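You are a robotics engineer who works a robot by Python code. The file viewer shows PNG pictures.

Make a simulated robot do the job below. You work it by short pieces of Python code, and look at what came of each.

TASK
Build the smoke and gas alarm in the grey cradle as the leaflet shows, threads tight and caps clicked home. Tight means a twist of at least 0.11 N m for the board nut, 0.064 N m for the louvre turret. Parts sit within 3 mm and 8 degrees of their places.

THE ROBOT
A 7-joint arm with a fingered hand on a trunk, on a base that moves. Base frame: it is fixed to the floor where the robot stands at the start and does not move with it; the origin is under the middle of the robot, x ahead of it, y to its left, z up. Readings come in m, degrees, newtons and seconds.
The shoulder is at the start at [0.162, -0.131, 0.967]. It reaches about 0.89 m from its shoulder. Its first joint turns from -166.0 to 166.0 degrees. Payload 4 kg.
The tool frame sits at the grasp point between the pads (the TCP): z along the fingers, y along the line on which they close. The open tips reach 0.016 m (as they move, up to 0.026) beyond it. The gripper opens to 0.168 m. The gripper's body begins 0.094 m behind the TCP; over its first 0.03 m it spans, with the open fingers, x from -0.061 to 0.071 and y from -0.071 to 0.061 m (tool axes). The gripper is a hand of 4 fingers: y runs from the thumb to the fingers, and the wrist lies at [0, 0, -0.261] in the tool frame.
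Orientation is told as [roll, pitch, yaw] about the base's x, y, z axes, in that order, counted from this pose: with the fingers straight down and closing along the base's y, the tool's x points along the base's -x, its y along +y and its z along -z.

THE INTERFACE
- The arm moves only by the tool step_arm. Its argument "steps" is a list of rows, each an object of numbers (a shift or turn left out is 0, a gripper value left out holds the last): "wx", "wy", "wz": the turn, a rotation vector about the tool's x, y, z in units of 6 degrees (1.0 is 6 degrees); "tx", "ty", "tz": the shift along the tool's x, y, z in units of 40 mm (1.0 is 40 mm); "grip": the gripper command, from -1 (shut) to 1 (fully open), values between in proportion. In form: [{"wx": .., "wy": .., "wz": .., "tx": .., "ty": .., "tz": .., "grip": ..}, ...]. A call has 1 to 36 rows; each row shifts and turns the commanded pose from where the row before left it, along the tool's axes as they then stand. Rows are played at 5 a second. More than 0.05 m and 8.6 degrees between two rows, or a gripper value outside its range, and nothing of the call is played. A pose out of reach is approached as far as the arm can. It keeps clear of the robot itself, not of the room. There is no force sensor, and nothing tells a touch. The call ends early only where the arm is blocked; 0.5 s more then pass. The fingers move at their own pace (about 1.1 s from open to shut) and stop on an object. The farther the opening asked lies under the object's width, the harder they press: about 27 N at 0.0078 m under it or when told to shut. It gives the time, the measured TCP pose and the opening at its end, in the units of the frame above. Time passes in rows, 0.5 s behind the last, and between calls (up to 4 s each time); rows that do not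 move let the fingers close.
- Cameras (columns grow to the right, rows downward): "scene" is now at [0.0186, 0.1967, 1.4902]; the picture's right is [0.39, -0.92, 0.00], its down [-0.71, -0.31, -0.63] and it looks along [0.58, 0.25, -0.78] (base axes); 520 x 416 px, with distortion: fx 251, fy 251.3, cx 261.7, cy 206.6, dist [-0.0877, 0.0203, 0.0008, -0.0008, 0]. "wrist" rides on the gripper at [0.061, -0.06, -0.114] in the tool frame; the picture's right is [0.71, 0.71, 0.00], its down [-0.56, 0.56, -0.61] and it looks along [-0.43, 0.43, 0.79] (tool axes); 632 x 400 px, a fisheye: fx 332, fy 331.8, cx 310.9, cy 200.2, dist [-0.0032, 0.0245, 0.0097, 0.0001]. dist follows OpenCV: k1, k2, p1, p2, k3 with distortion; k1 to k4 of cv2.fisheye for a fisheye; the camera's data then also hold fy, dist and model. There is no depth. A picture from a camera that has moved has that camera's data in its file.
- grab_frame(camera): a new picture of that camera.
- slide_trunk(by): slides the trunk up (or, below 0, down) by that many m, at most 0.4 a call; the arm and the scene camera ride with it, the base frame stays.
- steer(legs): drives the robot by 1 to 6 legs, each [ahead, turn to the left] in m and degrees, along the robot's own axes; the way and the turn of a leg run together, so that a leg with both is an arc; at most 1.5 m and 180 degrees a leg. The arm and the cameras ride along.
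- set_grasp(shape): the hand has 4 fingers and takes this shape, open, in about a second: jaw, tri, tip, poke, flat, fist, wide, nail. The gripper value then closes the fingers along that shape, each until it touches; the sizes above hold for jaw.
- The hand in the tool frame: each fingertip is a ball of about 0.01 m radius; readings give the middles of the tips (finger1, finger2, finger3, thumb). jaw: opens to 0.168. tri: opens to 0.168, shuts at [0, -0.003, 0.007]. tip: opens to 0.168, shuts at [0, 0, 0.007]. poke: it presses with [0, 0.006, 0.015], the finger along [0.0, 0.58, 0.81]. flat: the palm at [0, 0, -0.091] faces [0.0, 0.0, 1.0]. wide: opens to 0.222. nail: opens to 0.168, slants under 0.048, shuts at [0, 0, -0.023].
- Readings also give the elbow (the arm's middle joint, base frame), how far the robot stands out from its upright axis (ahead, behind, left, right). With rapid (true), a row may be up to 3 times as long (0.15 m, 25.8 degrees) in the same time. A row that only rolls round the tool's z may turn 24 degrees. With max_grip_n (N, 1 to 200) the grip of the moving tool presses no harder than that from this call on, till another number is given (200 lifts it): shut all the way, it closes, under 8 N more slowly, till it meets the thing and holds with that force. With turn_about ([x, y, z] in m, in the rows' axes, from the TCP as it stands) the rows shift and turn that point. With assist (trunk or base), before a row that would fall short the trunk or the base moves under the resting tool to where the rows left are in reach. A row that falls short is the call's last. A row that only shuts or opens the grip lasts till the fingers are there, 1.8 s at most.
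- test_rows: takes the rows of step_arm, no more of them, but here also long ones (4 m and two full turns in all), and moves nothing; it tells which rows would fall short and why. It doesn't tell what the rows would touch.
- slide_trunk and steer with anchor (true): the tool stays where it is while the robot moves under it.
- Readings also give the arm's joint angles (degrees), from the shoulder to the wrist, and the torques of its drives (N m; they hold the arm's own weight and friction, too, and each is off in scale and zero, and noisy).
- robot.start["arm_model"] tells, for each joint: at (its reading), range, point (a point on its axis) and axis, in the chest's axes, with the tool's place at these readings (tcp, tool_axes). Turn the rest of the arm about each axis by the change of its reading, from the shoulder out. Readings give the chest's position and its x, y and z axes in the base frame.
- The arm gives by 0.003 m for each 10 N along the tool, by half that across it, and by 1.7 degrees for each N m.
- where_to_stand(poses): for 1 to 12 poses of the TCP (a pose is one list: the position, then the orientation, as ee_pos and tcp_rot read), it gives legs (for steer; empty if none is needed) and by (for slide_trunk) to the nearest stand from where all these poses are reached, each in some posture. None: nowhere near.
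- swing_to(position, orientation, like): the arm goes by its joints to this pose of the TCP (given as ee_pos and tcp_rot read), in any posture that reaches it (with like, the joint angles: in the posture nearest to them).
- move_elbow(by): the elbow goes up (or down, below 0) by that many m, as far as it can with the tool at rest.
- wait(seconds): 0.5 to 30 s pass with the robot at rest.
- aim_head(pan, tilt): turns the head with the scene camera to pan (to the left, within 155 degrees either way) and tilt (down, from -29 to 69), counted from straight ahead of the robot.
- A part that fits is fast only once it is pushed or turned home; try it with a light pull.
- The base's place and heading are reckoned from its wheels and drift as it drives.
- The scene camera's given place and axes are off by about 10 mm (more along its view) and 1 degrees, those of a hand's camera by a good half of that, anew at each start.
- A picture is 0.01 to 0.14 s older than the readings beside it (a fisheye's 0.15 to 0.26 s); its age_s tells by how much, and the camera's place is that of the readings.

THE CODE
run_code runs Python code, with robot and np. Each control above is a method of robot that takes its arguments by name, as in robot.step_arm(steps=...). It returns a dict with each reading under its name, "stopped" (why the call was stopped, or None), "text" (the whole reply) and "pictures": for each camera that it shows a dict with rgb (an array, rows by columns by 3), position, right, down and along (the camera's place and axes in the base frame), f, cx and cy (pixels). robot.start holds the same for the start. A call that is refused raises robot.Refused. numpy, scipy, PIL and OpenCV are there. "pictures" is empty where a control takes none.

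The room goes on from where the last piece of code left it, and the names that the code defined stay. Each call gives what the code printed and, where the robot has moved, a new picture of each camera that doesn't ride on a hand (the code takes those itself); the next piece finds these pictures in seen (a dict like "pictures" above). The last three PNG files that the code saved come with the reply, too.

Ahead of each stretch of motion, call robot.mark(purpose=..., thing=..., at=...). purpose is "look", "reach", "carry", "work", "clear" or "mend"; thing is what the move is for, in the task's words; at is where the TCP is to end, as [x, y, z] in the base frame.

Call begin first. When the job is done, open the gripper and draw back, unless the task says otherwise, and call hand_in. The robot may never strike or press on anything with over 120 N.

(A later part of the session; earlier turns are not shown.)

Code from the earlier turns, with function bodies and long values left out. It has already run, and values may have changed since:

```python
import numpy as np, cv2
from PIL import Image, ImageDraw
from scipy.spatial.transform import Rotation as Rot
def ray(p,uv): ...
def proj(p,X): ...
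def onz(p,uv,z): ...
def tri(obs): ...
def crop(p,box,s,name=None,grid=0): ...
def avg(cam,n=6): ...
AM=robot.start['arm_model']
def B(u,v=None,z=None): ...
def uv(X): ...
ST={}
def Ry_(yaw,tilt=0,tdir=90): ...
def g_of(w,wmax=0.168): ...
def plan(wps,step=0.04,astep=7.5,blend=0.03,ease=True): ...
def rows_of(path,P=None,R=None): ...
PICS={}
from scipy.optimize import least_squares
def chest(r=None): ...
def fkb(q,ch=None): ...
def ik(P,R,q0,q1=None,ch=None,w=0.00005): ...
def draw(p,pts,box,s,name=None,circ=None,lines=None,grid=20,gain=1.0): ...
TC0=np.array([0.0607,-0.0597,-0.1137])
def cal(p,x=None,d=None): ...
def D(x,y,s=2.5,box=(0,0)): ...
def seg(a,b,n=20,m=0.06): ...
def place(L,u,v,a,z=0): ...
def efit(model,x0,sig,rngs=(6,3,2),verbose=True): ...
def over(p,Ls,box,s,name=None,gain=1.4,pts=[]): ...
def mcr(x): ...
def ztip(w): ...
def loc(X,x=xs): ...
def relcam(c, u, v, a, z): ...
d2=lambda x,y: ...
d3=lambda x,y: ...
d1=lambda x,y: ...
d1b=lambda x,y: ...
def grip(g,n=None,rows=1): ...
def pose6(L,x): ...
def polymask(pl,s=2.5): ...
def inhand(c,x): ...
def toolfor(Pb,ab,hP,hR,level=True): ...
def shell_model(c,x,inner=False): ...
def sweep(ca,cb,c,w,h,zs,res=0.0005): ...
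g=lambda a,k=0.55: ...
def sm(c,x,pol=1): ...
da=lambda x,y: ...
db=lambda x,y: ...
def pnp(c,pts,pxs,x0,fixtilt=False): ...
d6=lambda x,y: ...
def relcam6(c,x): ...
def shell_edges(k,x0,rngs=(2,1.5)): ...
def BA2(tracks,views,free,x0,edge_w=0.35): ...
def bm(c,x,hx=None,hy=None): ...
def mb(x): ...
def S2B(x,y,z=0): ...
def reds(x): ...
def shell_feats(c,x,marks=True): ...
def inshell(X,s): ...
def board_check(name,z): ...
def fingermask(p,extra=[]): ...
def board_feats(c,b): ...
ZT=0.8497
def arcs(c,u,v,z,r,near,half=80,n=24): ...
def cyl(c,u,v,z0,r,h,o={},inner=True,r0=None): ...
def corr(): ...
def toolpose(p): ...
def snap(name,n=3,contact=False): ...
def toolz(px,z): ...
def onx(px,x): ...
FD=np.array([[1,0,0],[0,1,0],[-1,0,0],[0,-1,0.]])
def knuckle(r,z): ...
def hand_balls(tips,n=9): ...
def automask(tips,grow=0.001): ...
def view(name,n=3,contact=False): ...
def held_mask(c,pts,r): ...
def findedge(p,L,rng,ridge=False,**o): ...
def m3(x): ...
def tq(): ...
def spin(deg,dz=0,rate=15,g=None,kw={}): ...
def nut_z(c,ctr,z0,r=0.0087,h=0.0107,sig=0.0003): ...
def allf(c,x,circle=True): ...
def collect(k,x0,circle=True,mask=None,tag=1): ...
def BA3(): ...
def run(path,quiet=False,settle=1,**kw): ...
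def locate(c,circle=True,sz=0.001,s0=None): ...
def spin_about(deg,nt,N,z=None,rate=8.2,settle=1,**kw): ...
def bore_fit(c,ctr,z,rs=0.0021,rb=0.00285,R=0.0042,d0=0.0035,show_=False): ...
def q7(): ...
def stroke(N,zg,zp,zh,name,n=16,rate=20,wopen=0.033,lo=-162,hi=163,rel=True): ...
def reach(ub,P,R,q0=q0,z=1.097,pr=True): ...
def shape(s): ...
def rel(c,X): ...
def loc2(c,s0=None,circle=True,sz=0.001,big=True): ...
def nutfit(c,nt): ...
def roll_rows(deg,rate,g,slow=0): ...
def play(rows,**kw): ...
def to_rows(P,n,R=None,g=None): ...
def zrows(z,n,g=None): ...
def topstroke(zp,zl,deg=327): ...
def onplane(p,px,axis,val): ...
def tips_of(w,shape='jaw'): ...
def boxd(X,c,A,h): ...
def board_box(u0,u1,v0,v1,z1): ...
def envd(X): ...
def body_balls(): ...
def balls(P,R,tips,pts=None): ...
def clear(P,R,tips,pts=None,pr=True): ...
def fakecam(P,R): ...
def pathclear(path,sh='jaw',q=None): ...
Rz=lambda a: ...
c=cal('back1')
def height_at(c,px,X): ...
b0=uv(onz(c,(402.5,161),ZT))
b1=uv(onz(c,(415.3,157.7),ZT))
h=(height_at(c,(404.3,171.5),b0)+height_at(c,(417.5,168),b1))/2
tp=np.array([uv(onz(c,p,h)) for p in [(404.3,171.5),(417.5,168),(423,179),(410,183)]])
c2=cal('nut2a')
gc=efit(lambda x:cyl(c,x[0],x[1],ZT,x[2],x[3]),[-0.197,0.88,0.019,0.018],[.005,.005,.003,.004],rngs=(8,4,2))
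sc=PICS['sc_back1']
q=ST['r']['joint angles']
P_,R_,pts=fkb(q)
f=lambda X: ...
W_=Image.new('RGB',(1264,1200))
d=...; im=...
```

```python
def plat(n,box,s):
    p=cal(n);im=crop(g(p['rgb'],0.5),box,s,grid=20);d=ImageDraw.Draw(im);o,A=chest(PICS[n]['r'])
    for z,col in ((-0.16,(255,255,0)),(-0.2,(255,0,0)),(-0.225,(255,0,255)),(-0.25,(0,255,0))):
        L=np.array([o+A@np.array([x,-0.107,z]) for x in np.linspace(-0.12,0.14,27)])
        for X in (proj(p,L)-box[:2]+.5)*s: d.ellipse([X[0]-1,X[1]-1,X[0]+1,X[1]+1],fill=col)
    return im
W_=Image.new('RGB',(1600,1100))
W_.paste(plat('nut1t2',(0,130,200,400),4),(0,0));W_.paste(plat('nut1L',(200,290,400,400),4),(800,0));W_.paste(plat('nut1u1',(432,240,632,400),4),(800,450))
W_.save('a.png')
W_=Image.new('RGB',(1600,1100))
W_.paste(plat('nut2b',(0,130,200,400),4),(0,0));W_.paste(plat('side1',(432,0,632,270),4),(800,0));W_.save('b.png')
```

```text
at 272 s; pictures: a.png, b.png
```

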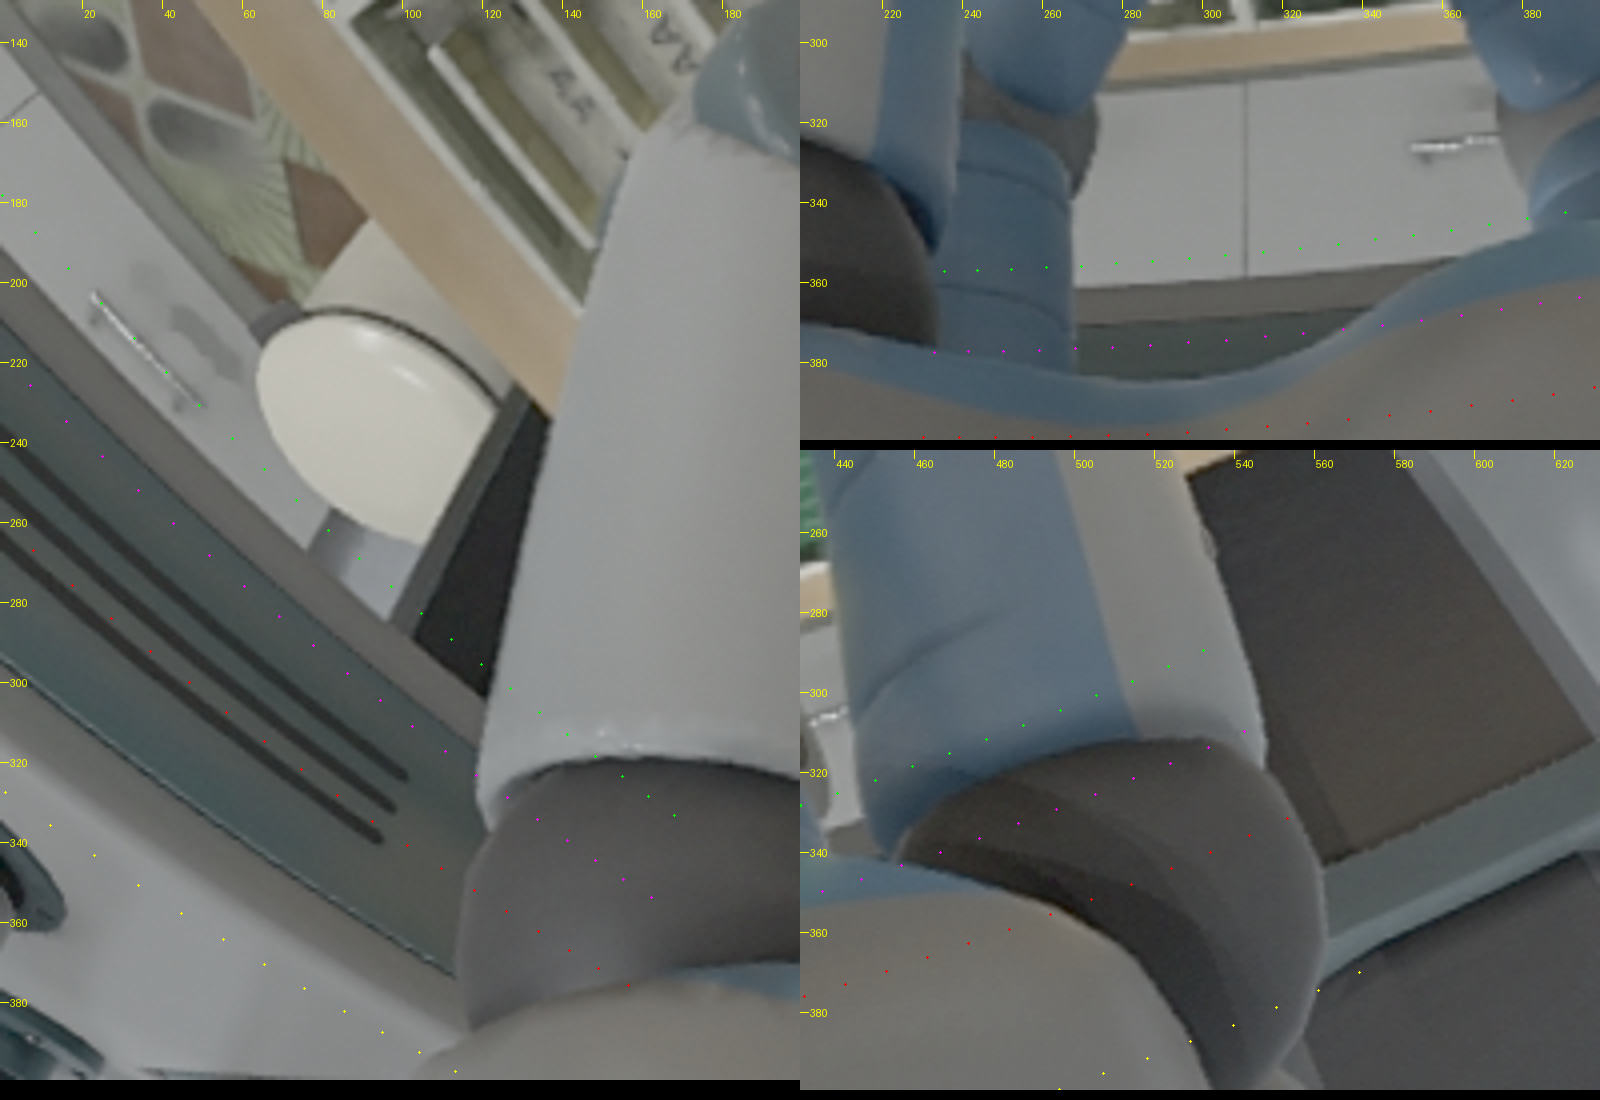

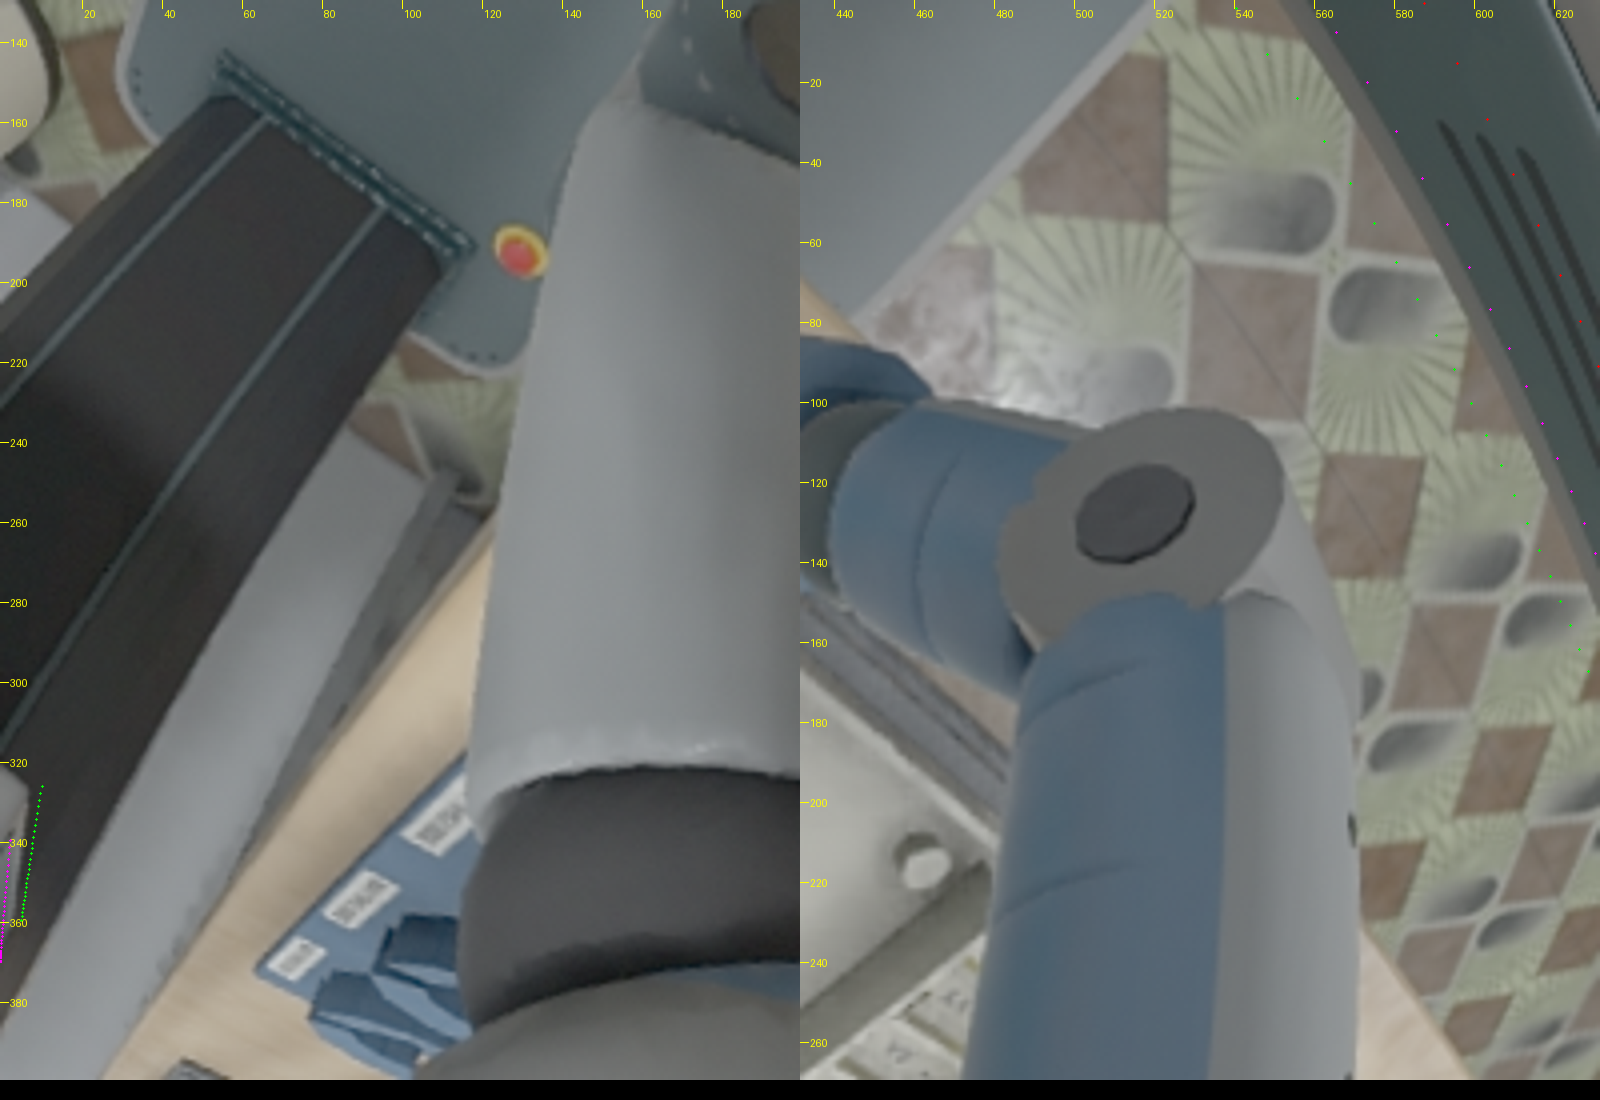

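```python
def jaxes(q,ch=None):
    o,A=ch or chest();R=np.eye(3);out=[]
    for i in range(7):
        a=np.array(AM['axis'][i]);a=a/np.linalg.norm(a);out.append(A@R@a)
        R=R@Rot.from_rotvec(a*np.radians(q[i]-AM['at'][i])).as_matrix()
    return out
def ring(C,a,r,n=36):
    e=np.cross(a,[0.3,0.5,0.8]);e/=np.linalg.norm(e);f=np.cross(a,e);t=np.linspace(0,2*np.pi,n)
    return C+r*(np.outer(np.cos(t),e)+np.outer(np.sin(t),f))
sc=avg('scene',16);q=ST['r']['joint angles'];P_,R_,pts=fkb(q);ax=jaxes(q)
box=(85,30,225,150)
crop(g(sc['rgb'],0.6),box,8,'b.png',grid=10)
L=[ring(pts[4]+ax[4]*s,ax[4],0.03) for s in (-0.035,0.035)]+[ring(pts[5]+ax[5]*s,ax[5],0.03) for s in (-0.03,0.03)]+[ring(pts[6],ax[6],0.028),ring(P_-R_[:,2]*0.115,ax[6],0.056)]
q2=dict(sc);q2['rgb']=g(sc['rgb'],0.6)
draw(q2,[P_+R_@np.array(t) for t in ST['r']['fingertips']]+[P_+R_@TC0],box,8,'a.png',lines=L)
```

```text
at 272 s; pictures: b.png, a.png
```

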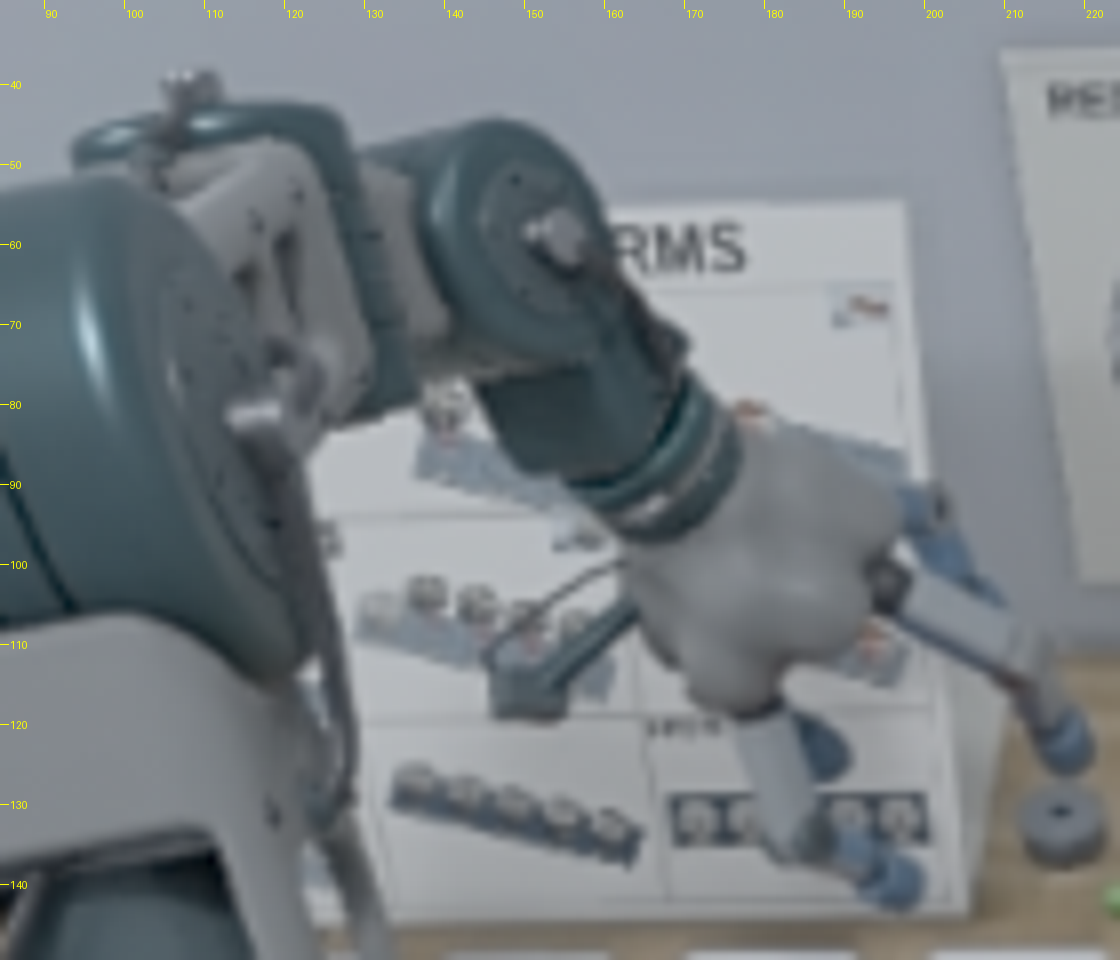

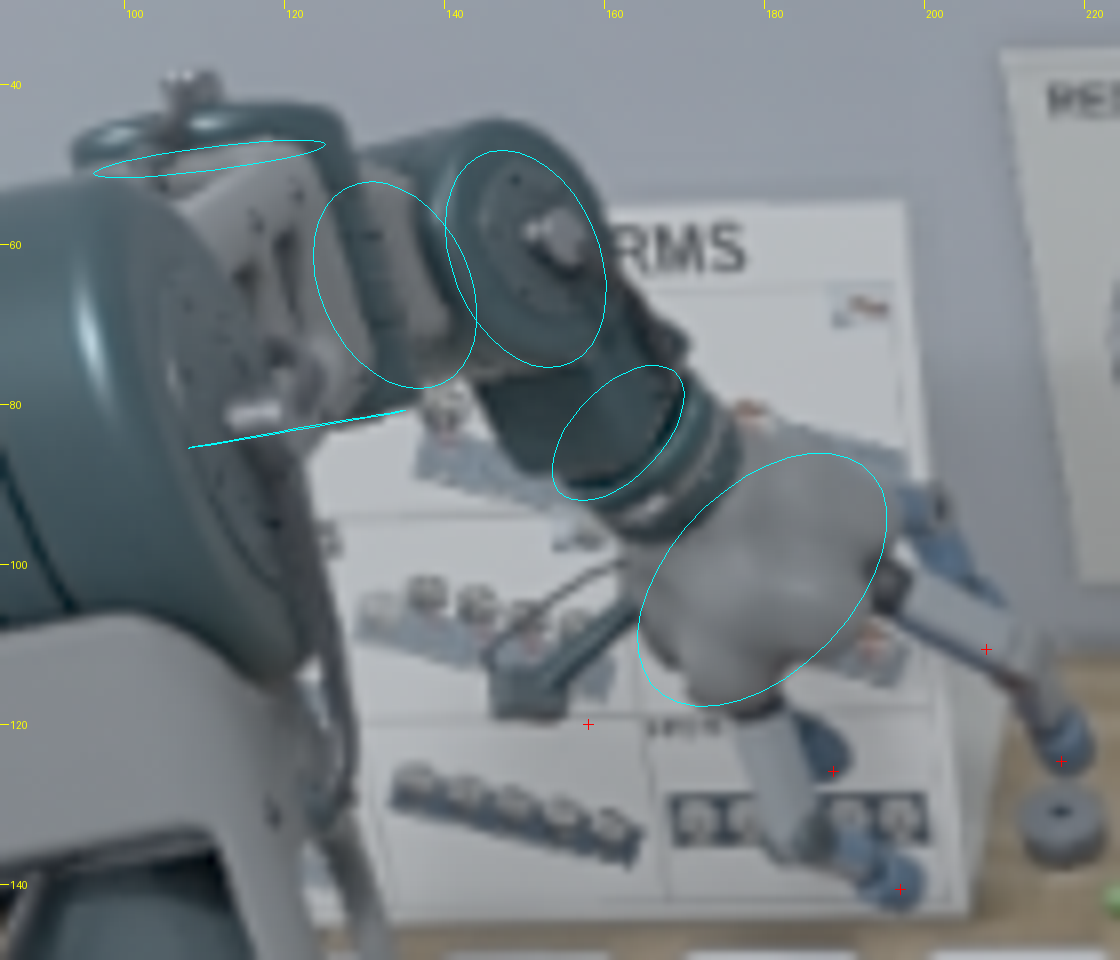

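```python
last=None
for n,p in PICS.items():
    if 'r' in p and 'chest position' in p['r']:
        r=p['r'];z=(r['chest position'][2],r['trunk travel left (down, up)'])
        if z!=last: print(n,r['time_s'],z,np.round(r['chest axes'][2],4),np.round(uv(p['P']),2),[int(a) for a in r['joint angles']])
        last=z
print(robot.start['text'][:3000])
```

```text
leaf1 18.7 (1.0974, [-0.58, 0.01]) [0.0001 0.0001 1.    ] [-0.03  0.73  1.05] [22, 45, 14, 93, 12, 50, -34]
shell1 25.3 (1.0971, [-0.58, 0.01]) [0.     0.0001 1.    ] [0.03 0.52 0.95] [10, 68, 1, 126, 0, 52, -4]
shell4 31.2 (1.097, [-0.58, 0.01]) [0.     0.0001 1.    ] [0.02 0.52 0.9 ] [10, 68, 8, 130, 0, 41, -3]
shell5 33.7 (1.0969, [-0.58, 0.01]) [0.0003 0.0001 1.    ] [0.3  0.5  0.89] [33, 100, 9, 131, 0, 38, -43]
shell6 34.9 (1.098, [-0.58, 0.01]) [-0.0004 -0.0004  1.    ] [0.31 0.5  0.88] [33, 100, 11, 132, 0, 36, -44]
shell7 35.5 (1.0975, [-0.58, 0.01]) [0.0001 0.     1.    ] [0.3  0.5  0.88] [33, 100, 11, 132, 0, 36, -44]
shell8 36.3 (1.0976, [-0.58, 0.01]) [0.0001 0.     1.    ] [0.3  0.5  0.88] [33, 100, 10, 132, 0, 36, -44]
shell9 37.0 (1.0979, [-0.58, 0.01]) [-0.0002 -0.0001  1.    ] [0.3  0.5  0.88] [33, 100, 11, 132, 0, 36, -44]
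shell10 39.4 (1.0977, [-0.58, 0.01]) [0. 0. 1.] [0.3  0.5  0.93] [32, 100, 3, 129, 0, 47, -43]
side1 49.4 (1.0982, [-0.58, 0.01]) [0.0002 0.     1.    ] [0.42 0.47 0.93] [41, 110, 13, 117, 0, 49, -143]
board4 68.2 (1.0983, [-0.58, 0.01]) [-0.0001  0.      1.    ] [0.54 0.51 0.87] [61, 95, 32, 100, 0, 46, -73]
board5 69.7 (1.0982, [-0.58, 0.01]) [0.0001 0.     1.    ] [0.54 0.51 0.89] [61, 95, 30, 100, 0, 49, -73]
board10 79.4 (1.0983, [-0.58, 0.01]) [-0.0002 -0.0001  1.    ] [0.33 0.5  0.89] [37, 100, 11, 129, 0, 39, -47]
nut1a 85.2 (1.0982, [-0.58, 0.01]) [0.0001 0.0002 1.    ] [-0.11  0.67  0.9 ] [21, 41, 37, 83, 0, 59, -19]
nut1d 93.7 (1.0968, [-0.58, 0.01]) [0.     0.0001 1.    ] [0.3  0.54 0.9 ] [44, 83, 5, 132, 0, 41, -146]
nut1f 96.2 (1.0969, [-0.58, 0.01]) [-0.0002  0.0001  1.    ] [0.3  0.54 0.89] [44, 83, 8, 133, 0, 38, -146]
nut1t0 97.7 (1.0968, [-0.58, 0.01]) [-0.0002  0.0003  1.    ] [0.3  0.54 0.89] [43, 84, 8, 132, 0, 38, -86]
nut1y2 113.9 (1.0972, [-0.58, 0.01]) [ 0.0001 -0.0005  1.    ] [0.3  0.54 0.89] [43, 85, 8, 132, 0, 38, -11]
nut1z1 119.8 (1.0949, [-0.58, 0.01]) [-0.0004 -0.0002  1.    ] [0.3  0.54 0.89] [41, 86, 10, 130, 0, 39, 164]
nut1A 120.9 (1.0971, [-0.58, 0.01]) [0.     0.0001 1.    ] [0.3  0.54 0.9 ] [41, 87, 8, 130, 0, 40, 163]
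nut1D 125.2 (1.0972, [-0.58, 0.01]) [-0.0001 -0.0001  1.    ] [0.3  0.54 0.89] [47, 80, 6, 135, 0, 38, -143]
nut1E 126.2 (1.097, [-0.58, 0.01]) [0.0001 0.0001 1.    ] [0.3  0.54 0.89] [47, 80, 6, 135, 0, 38, -143]
nut1F 126.7 (1.0971, [-0.58, 0.01]) [0.0001 0.0001 1.    ] [0.3  0.54 0.89] [47, 80, 6, 135, 0, 38, -143]
nut1Ig 142.0 (1.0994, [-0.58, 0.01]) [-0.0001 -0.0002  1.    ] [0.3  0.54 0.89] [39, 88, 10, 129, 0, 39, 162]
nut1L 166.0 (1.0995, [-0.58, 0.01]) [-0.0004 -0.0006  1.    ] [0.3  0.54 0.89] [41, 87, 9, 130, 0, 39, 107]
nut2a 174.5 (1.1, [-0.583, 0.007]) [-0.0003  0.0004  1.    ] [-0.73  0.46  0.97] [10, 15, 37, 70, 0, 72, 17]
nut2c 180.9 (1.0991, [-0.583, 0.007]) [ 0.0001 -0.0001  1.    ] [-0.74  0.45  0.87] [5, 21, 49, 71, 0, 59, 62]
nut2i 202.9 (1.0998, [-0.583, 0.007]) [-0.0006  0.0003  1.    ] [0.37 0.47 0.9 ] [101, 66, 48, 66, 0, 65, 163]
nut2j 206.9 (1.0992, [-0.583, 0.007]) [ 0.0002 -0.0001  1.    ] [0.37 0.47 0.91] [116, 48, 38, 81, 0, 59, -163]
nut2k 245.7 (1.0996, [-0.583, 0.007]) [0.0001 0.     1.    ] [0.37 0.47 0.9 ] [102, 65, 46, 68, 0, 64, 116]
back1 271.8 (1.099, [-0.583, 0.007]) [0. 0. 1.] [-0.22  0.79  0.98] [42, 33, 28, 89, 37, 48, -1]
time_s: 0.0
ee_pos: [0.4126, -0.0233, 1.0865]
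tcp_rot: [0.0, -0.1, 0.0]
grip_width: 0.1678
shape: jaw
fingertips: [[0.0926, 0.0001, 0.0068], [0.0009, 0.093, 0.0075], [-0.0931, 0.0, 0.0071], [-0.0001, -0.0929, 0.0081]]
joint angles: [52.0, -68.2, -9.6, 99.5, -25.9, 90.1, -47.9]
joint torques: [0.3, -0.17, -6.85, -5.62, 0.03, 0.05, 0.02]
elbow: [0.1553, -0.1312, 1.3106]
trunk travel left (down, up): [-0.531, 0.059]
robot x, y, heading: [0.001, -0.0031, -0.1]
stands out: [0.518, 0.255, 0.267, 0.267]
chest position: [-0.0001, -0.0004, 1.0465]
chest axes: [[1.0, 0.0, 0.0], [0.0, 1.0, 0.0], [0.0, 0.0, 1.0]]
head pan, tilt: [23.2, 51.1]
at 272 s; pictures: none, as the robot has not moved
```

```python
src='''
ENV=dict(l1=(-0.112,0.311,0.736,0.885,1.117),l2=(-0.662,-0.230,0.824,0.978,1.117),wall=1.015,rwall=0.705)
CYL={'greycap':(-0.1904,0.8757,0.0215,0.019),'lens':(-0.1595,0.8254,0.0065,0.013)}
def cyld(X,u,v,r,h):
    q=np.c_[np.hypot(X[:,0]-u,X[:,1]-v)-r,X[:,2]-ZT-h];return np.linalg.norm(np.maximum(q,0),axis=1)+np.minimum(q.max(1),0)
def envd(X):
    o=dict(l1=boxd(X,*board_box(*ENV['l1'])),l2=boxd(X,*board_box(*ENV['l2'])),wall=ENV['wall']-X[:,1],rwall=ENV['rwall']-X[:,0])
    I=np.eye(3)
    o['foot']=np.minimum(boxd(X,np.array([0.1,0.83,ZT]),I,np.array([0.212,0.096,0.004])),boxd(X,np.array([-0.446,0.92,ZT]),I,np.array([0.217,0.096,0.004])))
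    n=np.array([0.963,0.27]);dv=np.maximum((X[:,1:]-[0.915,ZT])@n,-(X[:,1:]-[0.736,ZT])@np.array([0.87,-0.49]))
    o['rib']=np.min([np.hypot(np.maximum(abs(X[:,0]-u)-0.003,0),np.maximum(dv,0)) for u in (-0.024,0.223)],0)
    o['table']=X[:,2]-ZT
    for k,v in CYL.items(): o[k]=cyld(X,*v)
    return o
BODY=[(d*0.036+[0,0,-0.115],0.021,'palm') for d in FD]+[(np.array([0,0,-0.128]),0.041,'palm'),(np.array([0.067,-0.067,-0.125]),0.018,'cam'),(np.array([0.05,-0.05,-0.14]),0.014,'cam')]
BODY+=[(np.array([0,0,z]),0.033,'j7') for z in (-0.16,-0.18,-0.2)]+[(np.array([0,0,-0.22]),0.04,'j7'),(np.array([0,0,-0.261]),0.042,'j6')]
def pose_pair(Pp,th,ph,yaw,s,side=1):
    """pinch point Pp (bench) between the pair on the camera's far side (side=1) or near side (-1)"""
    R=Ry_(yaw,th,ph);return B(Pp)-R@np.array([-side*s*0.7071,side*s*0.7071,0.007]),R
def w_of_s(s): return 2*(s*1.41421-0.0092)
'''
open('lib10.py','w').write(src);exec(src)
BR=np.array([-0.121,0.9694]);t57=np.array([np.cos(np.radians(57)),np.sin(np.radians(57))])
for th in (45,50,55):
  for ph in (57,):
    Pp=np.r_[BR-0.002*t57,ZT+0.0118]
    for s in (0.021,0.0155):
        P,R=pose_pair(Pp,th,ph,ph+90,s);q,ep,er=ik(P,R,[43,33,28,89,20,48,150]);print(th,s,np.round(uv(P),4),np.round(q),round(ep,4));clear(P,R,tips_of(w_of_s(s)),fkb(q)[2])
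```

```text
45 0.021 [-0.1167  0.976   0.8813] [ 54.  35.  56.  73.  23.  10. 156.] 0.0
{'l1': (49.3, 'j7'), 'l2': (22.3, 'j7'), 'wall': (-0.9, 'finger4'), 'rwall': (770.5, 'finger1'), 'foot': (5.1, 'finger2'), 'rib': (66.3, 'finger1'), 'table': (-0.0, 'finger2'), 'greycap': (35.1, 'finger3'), 'lens': (66.1, 'finger2')}
45 0.0155 [-0.1188  0.9728  0.8774] [ 54.  35.  56.  74.  23.   9. 156.] 0.0
{'l1': (50.8, 'j7'), 'l2': (20.1, 'palm'), 'wall': (6.8, 'finger4'), 'rwall': (776.1, 'finger1'), 'foot': (4.2, 'finger2'), 'rib': (67.0, 'finger1'), 'table': (-0.0, 'finger2'), 'greycap': (31.8, 'finger3'), 'lens': (63.8, 'finger2')}
50 0.021 [-0.1177  0.9745  0.8821] [ 51.  37.  56.  77.  26.   2. 158.] 0.0
{'l1': (54.0, 'j7'), 'l2': (17.9, 'palm'), 'wall': (1.4, 'finger4'), 'rwall': (774.4, 'finger1'), 'foot': (2.7, 'finger2'), 'rib': (64.8, 'finger1'), 'table': (-0.0, 'finger2'), 'greycap': (30.0, 'finger3'), 'lens': (60.3, 'finger2')}
50 0.0155 [-0.1196  0.9716  0.8779] [ 51.  37.  57.  77.  26.   1. 158.] 0.0
{'l1': (55.6, 'j7'), 'l2': (16.0, 'palm'), 'wall': (10.3, 'finger4'), 'rwall': (779.7, 'finger1'), 'foot': (1.9, 'finger2'), 'rib': (66.2, 'finger1'), 'table': (-0.0, 'finger2'), 'greycap': (26.4, 'finger3'), 'lens': (57.7, 'finger2')}
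55 0.021 [-0.1187  0.973   0.8827] [ 49.  39.  58.  79.  28.  -5. 160.] 0.0
{'l1': (57.7, 'palm'), 'l2': (13.2, 'palm'), 'wall': (3.8, 'finger4'), 'rwall': (778.3, 'finger1'), 'foot': (0.3, 'finger2'), 'rib': (63.9, 'finger1'), 'table': (-0.0, 'finger2'), 'greycap': (24.3, 'finger3'), 'lens': (53.5, 'palm')}
55 0.0155 [-0.1204  0.9704  0.8782] [ 49.  39.  58.  79.  28.  -6. 160.] 0.0
{'l1': (58.8, 'palm'), 'l2': (11.5, 'palm'), 'wall': (12.1, 'finger4'), 'rwall': (783.2, 'finger1'), 'foot': (-0.4, 'finger2'), 'rib': (65.8, 'finger1'), 'table': (-0.0, 'finger2'), 'greycap': (20.5, 'finger3'), 'lens': (48.2, 'palm')}
at 272 s; pictures: none, as the robot has not moved
```

```python
def minclear(P,R,tips,skip=('table','foot')):
    X,r,nm=balls(P,R,tips);e=envd(X);return min((d-r).min() for k,d in e.items() if k not in skip)
TH,PH=50,53
Pp=np.r_[BR-0.004*t57,ZT+0.0118];Pg,Rg=pose_pair(Pp,TH,PH,PH+90,0.0205);tp=tips_of(w_of_s(0.0205));print(uv(Pg),w_of_s(0.0205));clear(Pg,Rg,tp)
for v in (0.95,0.92,0.89,0.86,0.83,0.80,0.77):
    best=max(((round(minclear(B(u,v,z),Rg,tp,()),4),round(u,3),round(z,3)) for u in np.arange(-0.22,-0.11,0.005) for z in np.arange(0.89,0.99,0.01)))
    row=[(round(z,2),max((round(minclear(B(u,v,z),Rg,tp,()),3),round(u,3)) for u in np.arange(-0.22,-0.11,0.005))) for z in (0.91,0.93,0.95)]
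    print(v,best,row)
```

```text
[-0.1185  0.9723  0.8817] 0.039582610000000004
{'l1': (61.9, 'palm'), 'l2': (10.0, 'j7'), 'wall': (3.8, 'finger4'), 'rwall': (777.6, 'finger1'), 'foot': (2.3, 'finger2'), 'rib': (64.2, 'finger1'), 'table': (-0.0, 'finger2'), 'greycap': (31.5, 'finger2'), 'lens': (57.2, 'finger2')}
0.95 (np.float64(0.0165), np.float64(-0.12), np.float64(0.96)) [(0.91, (np.float64(0.011), np.float64(-0.115))), (0.93, (np.float64(0.014), np.float64(-0.115))), (0.95, (np.float64(0.016), np.float64(-0.115)))]
0.92 (np.float64(0.0155), np.float64(-0.12), np.float64(0.91)) [(0.91, (np.float64(0.015), np.float64(-0.12))), (0.93, (np.float64(0.015), np.float64(-0.125))), (0.95, (np.float64(0.012), np.float64(-0.125)))]
0.89 (np.float64(0.0107), np.float64(-0.13), np.float64(0.91)) [(0.91, (np.float64(0.011), np.float64(-0.13))), (0.93, (np.float64(0.007), np.float64(-0.135))), (0.95, (np.float64(0.003), np.float64(-0.14)))]
0.86 (np.float64(0.0183), np.float64(-0.175), np.float64(0.98)) [(0.91, (np.float64(0.001), np.float64(-0.145))), (0.93, (np.float64(0.005), np.float64(-0.16))), (0.95, (np.float64(0.009), np.float64(-0.17)))]
0.83 (np.float64(0.0338), np.float64(-0.19), np.float64(0.98)) [(0.91, (np.float64(0.012), np.float64(-0.17))), (0.93, (np.float64(0.019), np.float64(-0.175))), (0.95, (np.float64(0.025), np.float64(-0.18)))]
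0.8 (np.float64(0.0548), np.float64(-0.21), np.float64(0.98)) [(0.91, (np.float64(0.028), np.float64(-0.185))), (0.93, (np.float64(0.035), np.float64(-0.19))), (0.95, (np.float64(0.043), np.float64(-0.195)))]
0.77 (np.float64(0.0756), np.float64(-0.22), np.float64(0.98)) [(0.91, (np.float64(0.028), np.float64(-0.18))), (0.93, (np.float64(0.048), np.float64(-0.2))), (0.95, (np.float64(0.065), np.float64(-0.215)))]
at 272 s; pictures: none, as the robot has not moved
```

```python
def optpath(x0,x1,n,wf,marg=0.03,init=None,skip=(),yawf=lambda x:x[4]+90,sh='jaw'):
    x0=np.array(x0,float);x1=np.array(x1,float);sc_=np.array([1,1,1,0.002,0.002,0.002])[:len(x0)]
    X=np.array([x0+(x1-x0)*s for s in np.linspace(0,1,n+2)]) if init is None else init
    TP=[tips_of(wf(i/(n+1)),sh) for i in range(n+2)]
    def f(y):
        X_=np.vstack([x0,y.reshape(n,-1)/sc_,x1]);r=[(np.diff(X_*sc_,2,axis=0)).ravel()*1.0,(np.diff(X_*sc_,axis=0)).ravel()*0.25]
        for i in range(1,n+1):
            x=X_[i];Xb,rb,_=balls(B(x[:3]),Ry_(yawf(x),x[3],x[4]),TP[i]);e=envd(Xb)
            r.append([max(0,(0.012 if k in('table','foot','greycap','lens') else marg)-(d-rb).min())*2 for k,d in e.items() if k not in skip])
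        return np.concatenate(r)
    s=least_squares(f,(X[1:-1]*sc_).ravel(),diff_step=None,max_nfev=25,x_scale=0.01)
    X=np.vstack([x0,s.x.reshape(n,-1)/sc_,x1])
    for i,x in enumerate(X):
        o=clear(B(x[:3]),Ry_(yawf(x),x[3],x[4]),TP[i],pr=False);k=sorted(o,key=lambda k:o[k][0])[:3];print(np.round(x[:3],3),np.round(x[3:]),[(a,)+o[a] for a in k])
    return X
TH,PH=50,56
Pp=np.r_[BR-0.004*t57,ZT+0.0118];Pg,Rg=pose_pair(Pp,TH,PH,PH+90,0.0205);clear(Pg,Rg,tp)
pre=uv(Pg)+[-0.004,-0.022,0.022]
XP=optpath([-0.205,0.79,0.975,40,75],list(pre)+[TH,PH+4],7,lambda s:0.025+0.0146*s**3)
```

```text
{'l1': (56.7, 'j7'), 'l2': (15.4, 'palm'), 'wall': (3.8, 'finger4'), 'rwall': (776.3, 'finger1'), 'foot': (2.5, 'finger2'), 'rib': (64.5, 'finger1'), 'table': (-0.0, 'finger2'), 'greycap': (29.2, 'finger3'), 'lens': (58.1, 'finger2')}
[-0.205  0.79   0.975] [40. 75.] [('l1', 54.5, 'finger1'), ('l2', 63.8, 'finger4'), ('lens', 97.5, 'finger2')]
[-0.205  0.8    0.973] [43. 78.] [('l1', 50.0, 'finger1'), ('l2', 55.1, 'finger4'), ('lens', 91.3, 'finger2')]
[-0.203  0.812  0.971] [47. 80.] [('l1', 44.3, 'finger1'), ('l2', 45.8, 'finger4'), ('lens', 85.4, 'finger2')]
[-0.199  0.825  0.967] [50. 81.] [('l2', 35.0, 'finger4'), ('l1', 36.1, 'finger1'), ('greycap', 78.1, 'finger2')]
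[-0.189  0.844  0.96 ] [52. 79.] [('l1', 24.2, 'finger1'), ('l2', 24.9, 'finger4'), ('greycap', 63.8, 'finger3')]
[-0.17   0.873  0.946] [54. 76.] [('l1', 15.1, 'finger1'), ('l2', 16.4, 'finger3'), ('greycap', 47.6, 'finger3')]
[-0.144  0.908  0.927] [56. 69.] [('l2', 11.2, 'finger3'), ('l1', 16.3, 'palm'), ('greycap', 30.1, 'finger3')]
[-0.129  0.937  0.911] [53. 64.] [('l1', 19.4, 'palm'), ('greycap', 19.9, 'finger3'), ('l2', 20.6, 'finger3')]
[-0.123  0.951  0.904] [50. 60.] [('l2', 13.1, 'palm'), ('foot', 18.9, 'finger2'), ('table', 22.0, 'finger2')]
at 272 s; pictures: none, as the robot has not moved
```

```python
Rof=lambda x:Ry_(x[4]+90,x[3],x[4])
wps=[dict(P=B(-0.215,0.785,0.98),R=Ry_(-130,35,60),g=g_of(0.06)),dict(P=B(XP[2][:3]),R=Rof(XP[2]),g=g_of(0.026))]
path=plan(wps,astep=8.2);w=pathclear(path);t=robot.test_rows(steps=rows_of(path)[:36])['text'];print(t)
assert 'every row' in t and min(v[0] for v in w.values())>25
robot.mark(purpose='reach',thing='brown sensor',at=[float(a) for a in Pg])
run(path,settle=2,max_grip_n=200)
c=view('back2',8)
EDG=[seg((-0.112,0.736,ZT),(-0.112,0.885,1.117),60,0),seg((-0.230,0.824,ZT),(-0.230,0.978,1.117),60,0),seg((-0.23,1.015,ZT),(0.1,1.015,ZT),60,0),seg((-0.112,0.736,ZT+0.003),(-0.112,0.926,ZT+0.003),40,0)]
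over(c,EDG,(0,0,632,400),2.4,'a.png',gain=1.3,pts=[np.r_[BR,ZT+0.0135]])
over(cal('back1'),EDG,(0,0,632,400),2.4,'b.png',gain=1.3)
```

```text
20 rows {'l1': (44.1, 'finger1', 19), 'l2': (45.7, 'finger4', 19), 'wall': (153.4, 'finger2', 0), 'rwall': (849.0, 'finger2', 13), 'foot': (90.7, 'finger3', 17), 'rib': (125.9, 'finger1', 19), 'table': (89.6, 'finger3', 13), 'greycap': (88.2, 'finger2', 19), 'lens': (85.2, 'finger2', 19)} q end [ 28.  71.  19. 118.   0.  -4. 135.] 0.0
every row is in reach
fingertips at the last pose, as now bent (base frame): [[0.482, 0.703, 0.998], [0.435, 0.67, 0.937], [0.387, 0.738, 0.937], [0.433, 0.771, 0.998]]
t 276.6 uvz [-0.2022  0.8127  0.972 ] rot [-36.7, 31.1, 159.7] w 0.0272 jaw stop None
  q [27.5, 71.5, 19.3, 117.3, 0.2, -3.2, 135.0] tq [0.32, -0.21, -13.36, -5.61, 0.02, -1.05, 0.0] chestz 1.099 base [-0.0868  0.2066] 134.4
  err uvz mm [1.1 1.2 1. ] deg [-0.09 -0.18 -0.03]
at 277 s; pictures: scene, a.png, b.png
```

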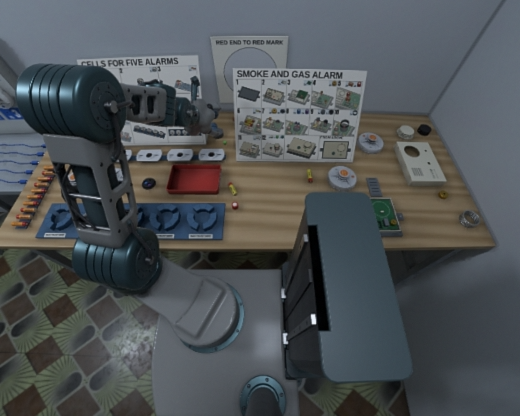

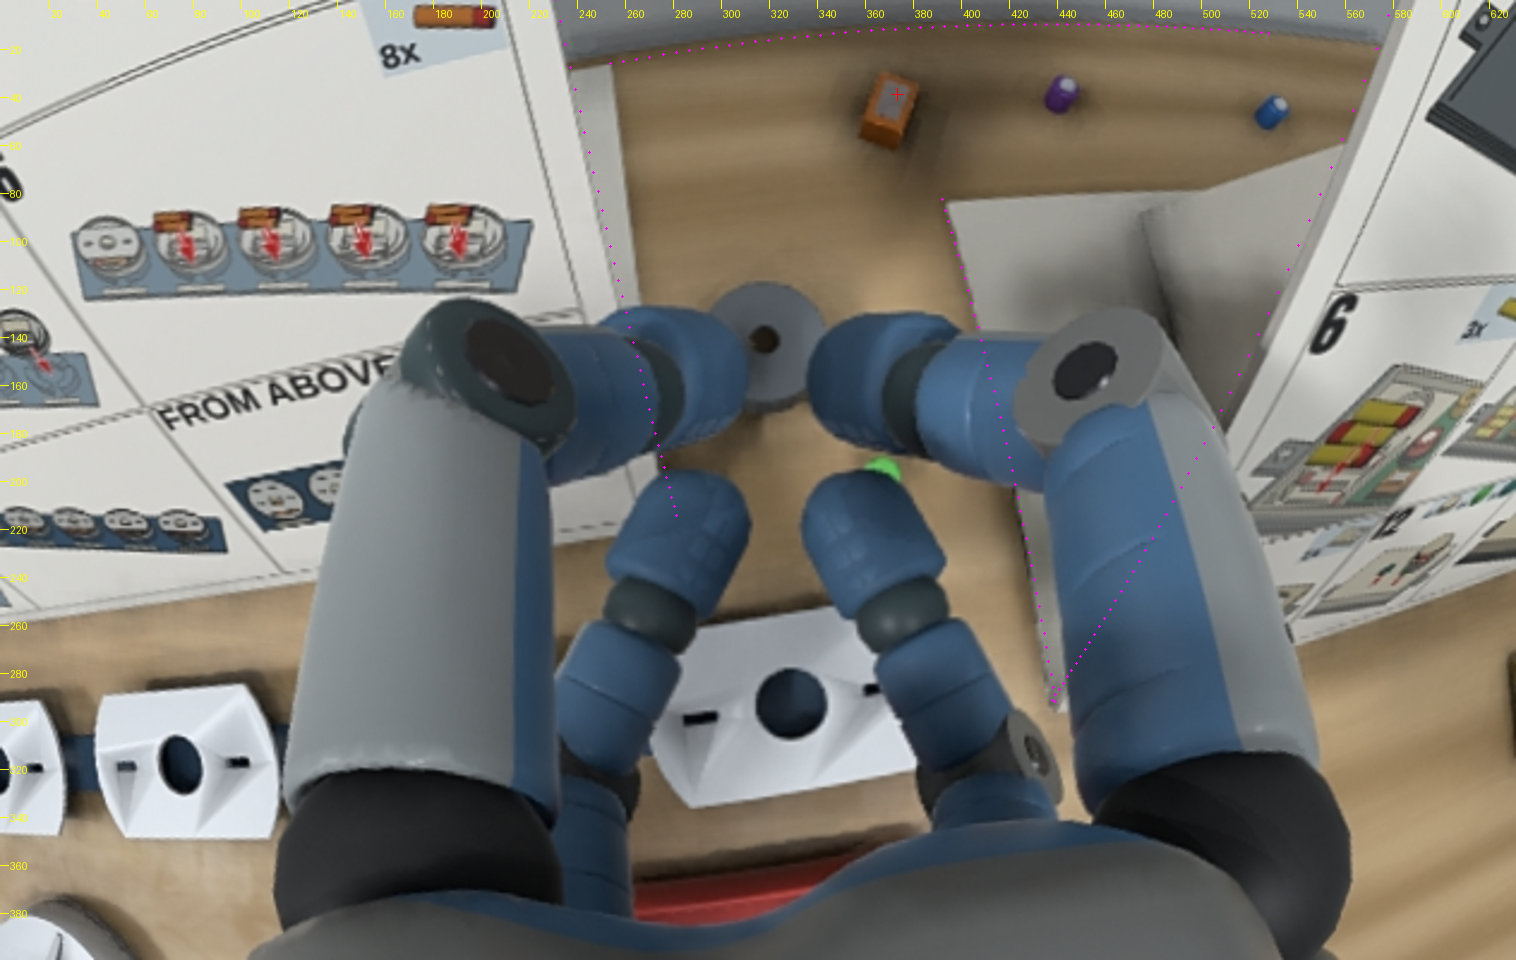

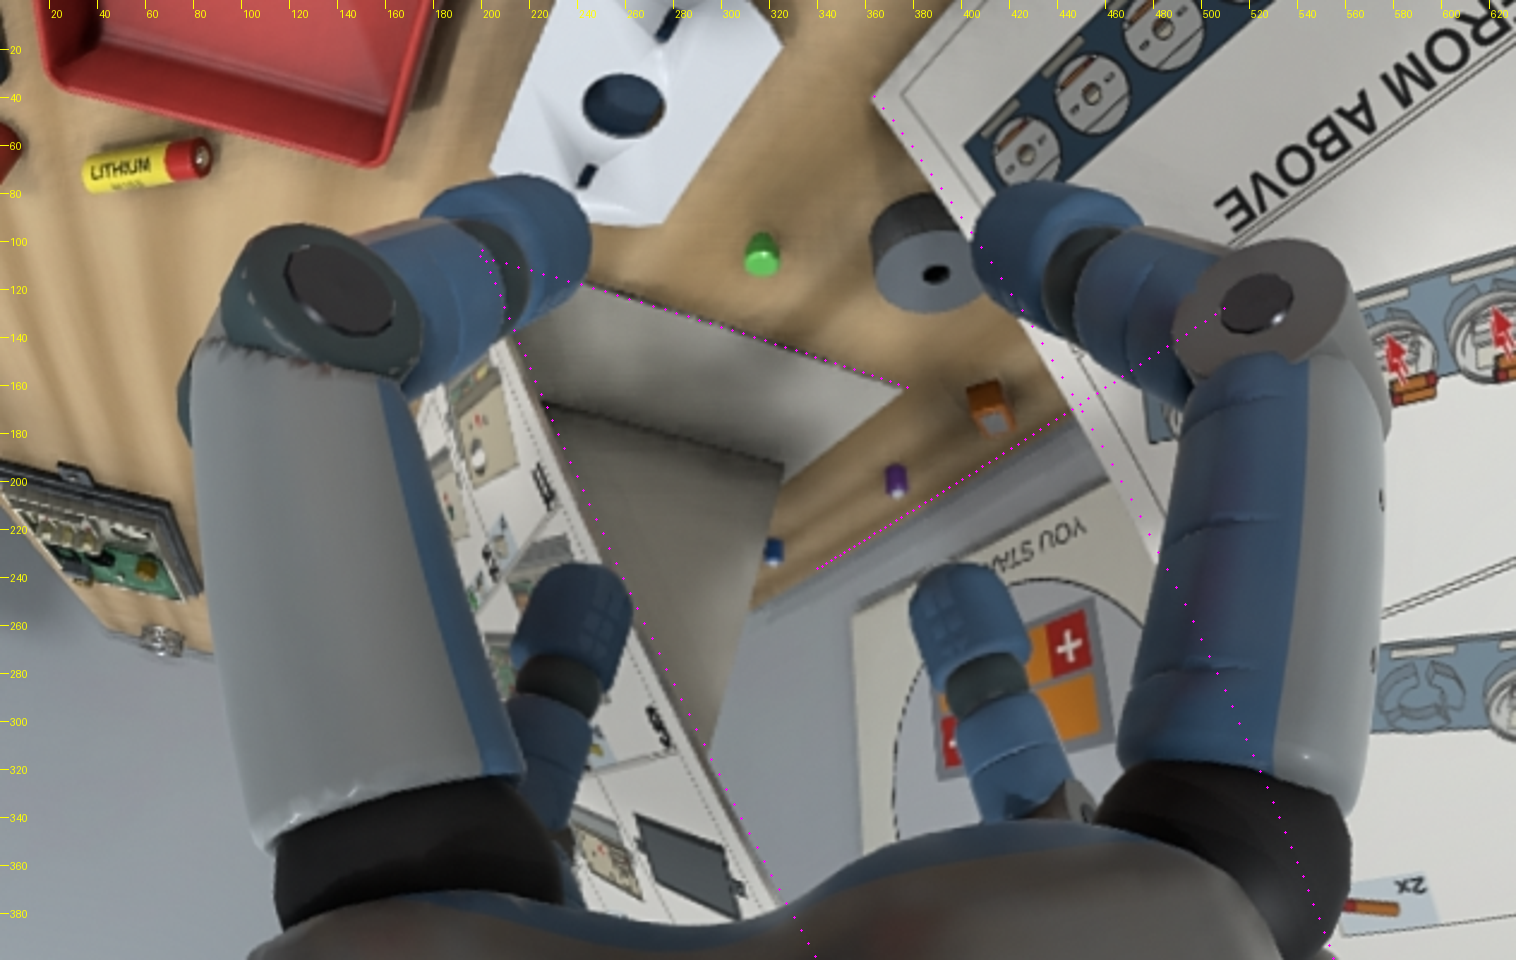

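```python
ca,cb=cal('back1'),cal('back2')
def box_edges(c,x,L,W,H,z0=None,n=10):
    """visible outline edges of a box at x=(u,v,ang,z0)"""
    z0=x[3] if z0 is None else z0
    o=place(uv(c['position'])-[x[0],x[1],z0],0,0,-x[2]);E=[]
    C=[(-L/2,-W/2),(L/2,-W/2),(L/2,W/2),(-L/2,W/2)];N=[(0,-1),(1,0),(0,1),(-1,0)]
    vis=[(o[0]-C[i][0])*N[i][0]+(o[1]-C[i][1])*N[i][1]>0.002 for i in range(4)]
    for i in range(4):
        a,b=C[i],C[(i+1)%4];E.append(seg(a+(H,),b+(H,),n,0.12))
        if vis[i]: E.append(seg(a+(0,),b+(0,),n,0.12))
        if vis[i]!=vis[i-1]: E.append(seg(a+(0,),a+(H,),6,0.15))
    return [place(e,x[0],x[1],x[2],z0) for e in E]
x0=[-0.123,0.967,58,ZT,0.026,0.015,0.0135]
nE=[len(box_edges(c_,x0,*x0[4:])) for c_ in (ca,cb)]
xb=efit(lambda x:[(cb,e,{}) for e in box_edges(cb,x,*x[4:])],x0,[.003,.003,5,0,.001,.001,.001],rngs=(4,2,1.5))
xa=efit(lambda x:[(ca,e,{}) for e in box_edges(ca,x,*x[4:])],xb,[.003,.003,5,0,0,0,0],rngs=(4,2,1.5))
W_=Image.new('RGB',(1600,1080))
W_.paste(over(cb,box_edges(cb,xb,*xb[4:]),(348,22,392,66),12,gain=1.6),(0,0));W_.paste(over(ca,box_edges(ca,xa,*xa[4:]),(390,148,434,192),12,gain=1.6),(535,0))
SM={}
for i,(nm,p0) in enumerate([('purple',(-0.043,0.972)),('blue',(0.072,0.964))]):
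    x=efit(lambda x:cyl(cb,x[0],x[1],ZT,x[2],x[3],inner=False),[p0[0],p0[1],0.006,0.0133],[.004,.004,.0005,.001],rngs=(4,2,1.5));SM[nm]=x
    q=proj(cb,B(x[0],x[1],ZT+0.006)).astype(int)
    W_.paste(over(cb,[L for _,L,_ in cyl(cb,x[0],x[1],ZT,x[2],x[3])],(q[0]-22,q[1]-22,q[0]+22,q[1]+22),12,gain=1.6),(535*i,540))
W_.save('a.png')
print('wall',[np.round(uv(onz(cb,D(*p,2.4),ZT)),4) for p in [(640,59),(900,31),(1200,29)]])
```

```text
fit [-0.1245  0.965  59.2979  0.8497  0.0233  0.0158  0.0136] n 69 med 0.12 inl 1.0
Traceback (most recent call last):
  File "code149", line 16, in <module>
    xa=efit(lambda x:[(ca,e,{}) for e in box_edges(ca,x,*x[4:])],xb,[.003,.003,5,0,0,0,0],rngs=(4,2,1.5))
ValueError: operands could not be broadcast together with shapes (10,2) (6,2)
at 277 s; pictures: none, as the robot has not moved
```

```python
def box_loc(c,x,L,W,H,n=10):
    o=place(uv(c['position'])-[x[0],x[1],x[3]],0,0,-x[2]);E=[]
    C=[(-.5,-.5),(.5,-.5),(.5,.5),(-.5,.5)];N=[(0,-1),(1,0),(0,1),(-1,0)]
    vis=[(o[0]-C[i][0]*L)*N[i][0]+(o[1]-C[i][1]*W)*N[i][1]>0.012 for i in range(4)]
    for i in range(4):
        a,b=C[i],C[(i+1)%4];E.append(seg(a+(1,),b+(1,),n,0.12))
        if vis[i]: E.append(seg(a+(0,),b+(0,),n,0.12))
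        if vis[i]!=vis[i-1]: E.append(seg(a+(0,),a+(1,),6,0.15))
    return E
def boxfit(c,x0,sig,rngs=(4,2,1.5),o={}):
    E=box_loc(c,x0,*x0[4:7]);m=lambda x:[place(e*x[4:7],*x[:4]) for e in E]
    x=efit(lambda x:[(c,e,o) for e in m(x)],x0,sig,rngs=rngs);return x,m(x)
xb,Eb=boxfit(cb,xb,[.003,.003,5,0,.001,.001,.001]);xa,Ea=boxfit(ca,xb,[.004,.004,5,0,0,0,0],rngs=(6,3,1.5))
W_=Image.new('RGB',(1100,1080))
W_.paste(over(cb,Eb,(348,22,392,66),12,gain=1.6),(0,0));W_.paste(over(ca,Ea,(390,148,434,192),12,gain=1.6),(535,0))
SM={}
for i,(nm,p0) in enumerate([('purple',(-0.045,0.969)),('blue',(0.07,0.962))]):
    x=efit(lambda x:cyl(cb,x[0],x[1],ZT,x[2],x[3],inner=False),[p0[0],p0[1],0.006,0.0133],[.004,.004,.0005,.001],rngs=(4,2,1.5));SM[nm]=x
    q=proj(cb,B(x[0],x[1],ZT+0.006)).astype(int)
    W_.paste(over(cb,[L for _,L,_ in cyl(cb,x[0],x[1],ZT,x[2],x[3])],(q[0]-22,q[1]-22,q[0]+22,q[1]+22),12,gain=1.6),(535*i,540))
W_.save('a.png')
print('wall',[np.round(uv(onz(cb,D(*p,2.4),ZT)),4) for p in [(640,59),(900,31),(1200,29)]])
```

```text
fit [-0.1245  0.9648 59.3169  0.8497  0.023   0.0159  0.0138] n 60 med 0.13 inl 1.0
fit [-0.1216  0.9665 49.7375  0.8497  0.023   0.0159  0.0138] n 64 med 0.22 inl 0.97
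fit [-0.0462  0.9691  0.005   0.0127] n 44 med 0.1 inl 0.89
fit [0.0679 0.9605 0.0055 0.0129] n 46 med 0.13 inl 0.96
wall [array([-0.2174,  1.0148,  0.8497]), array([-0.1054,  1.0138,  0.8497]), array([0.0535, 1.0148, 0.8497])]
at 277 s; pictures: a.png
```

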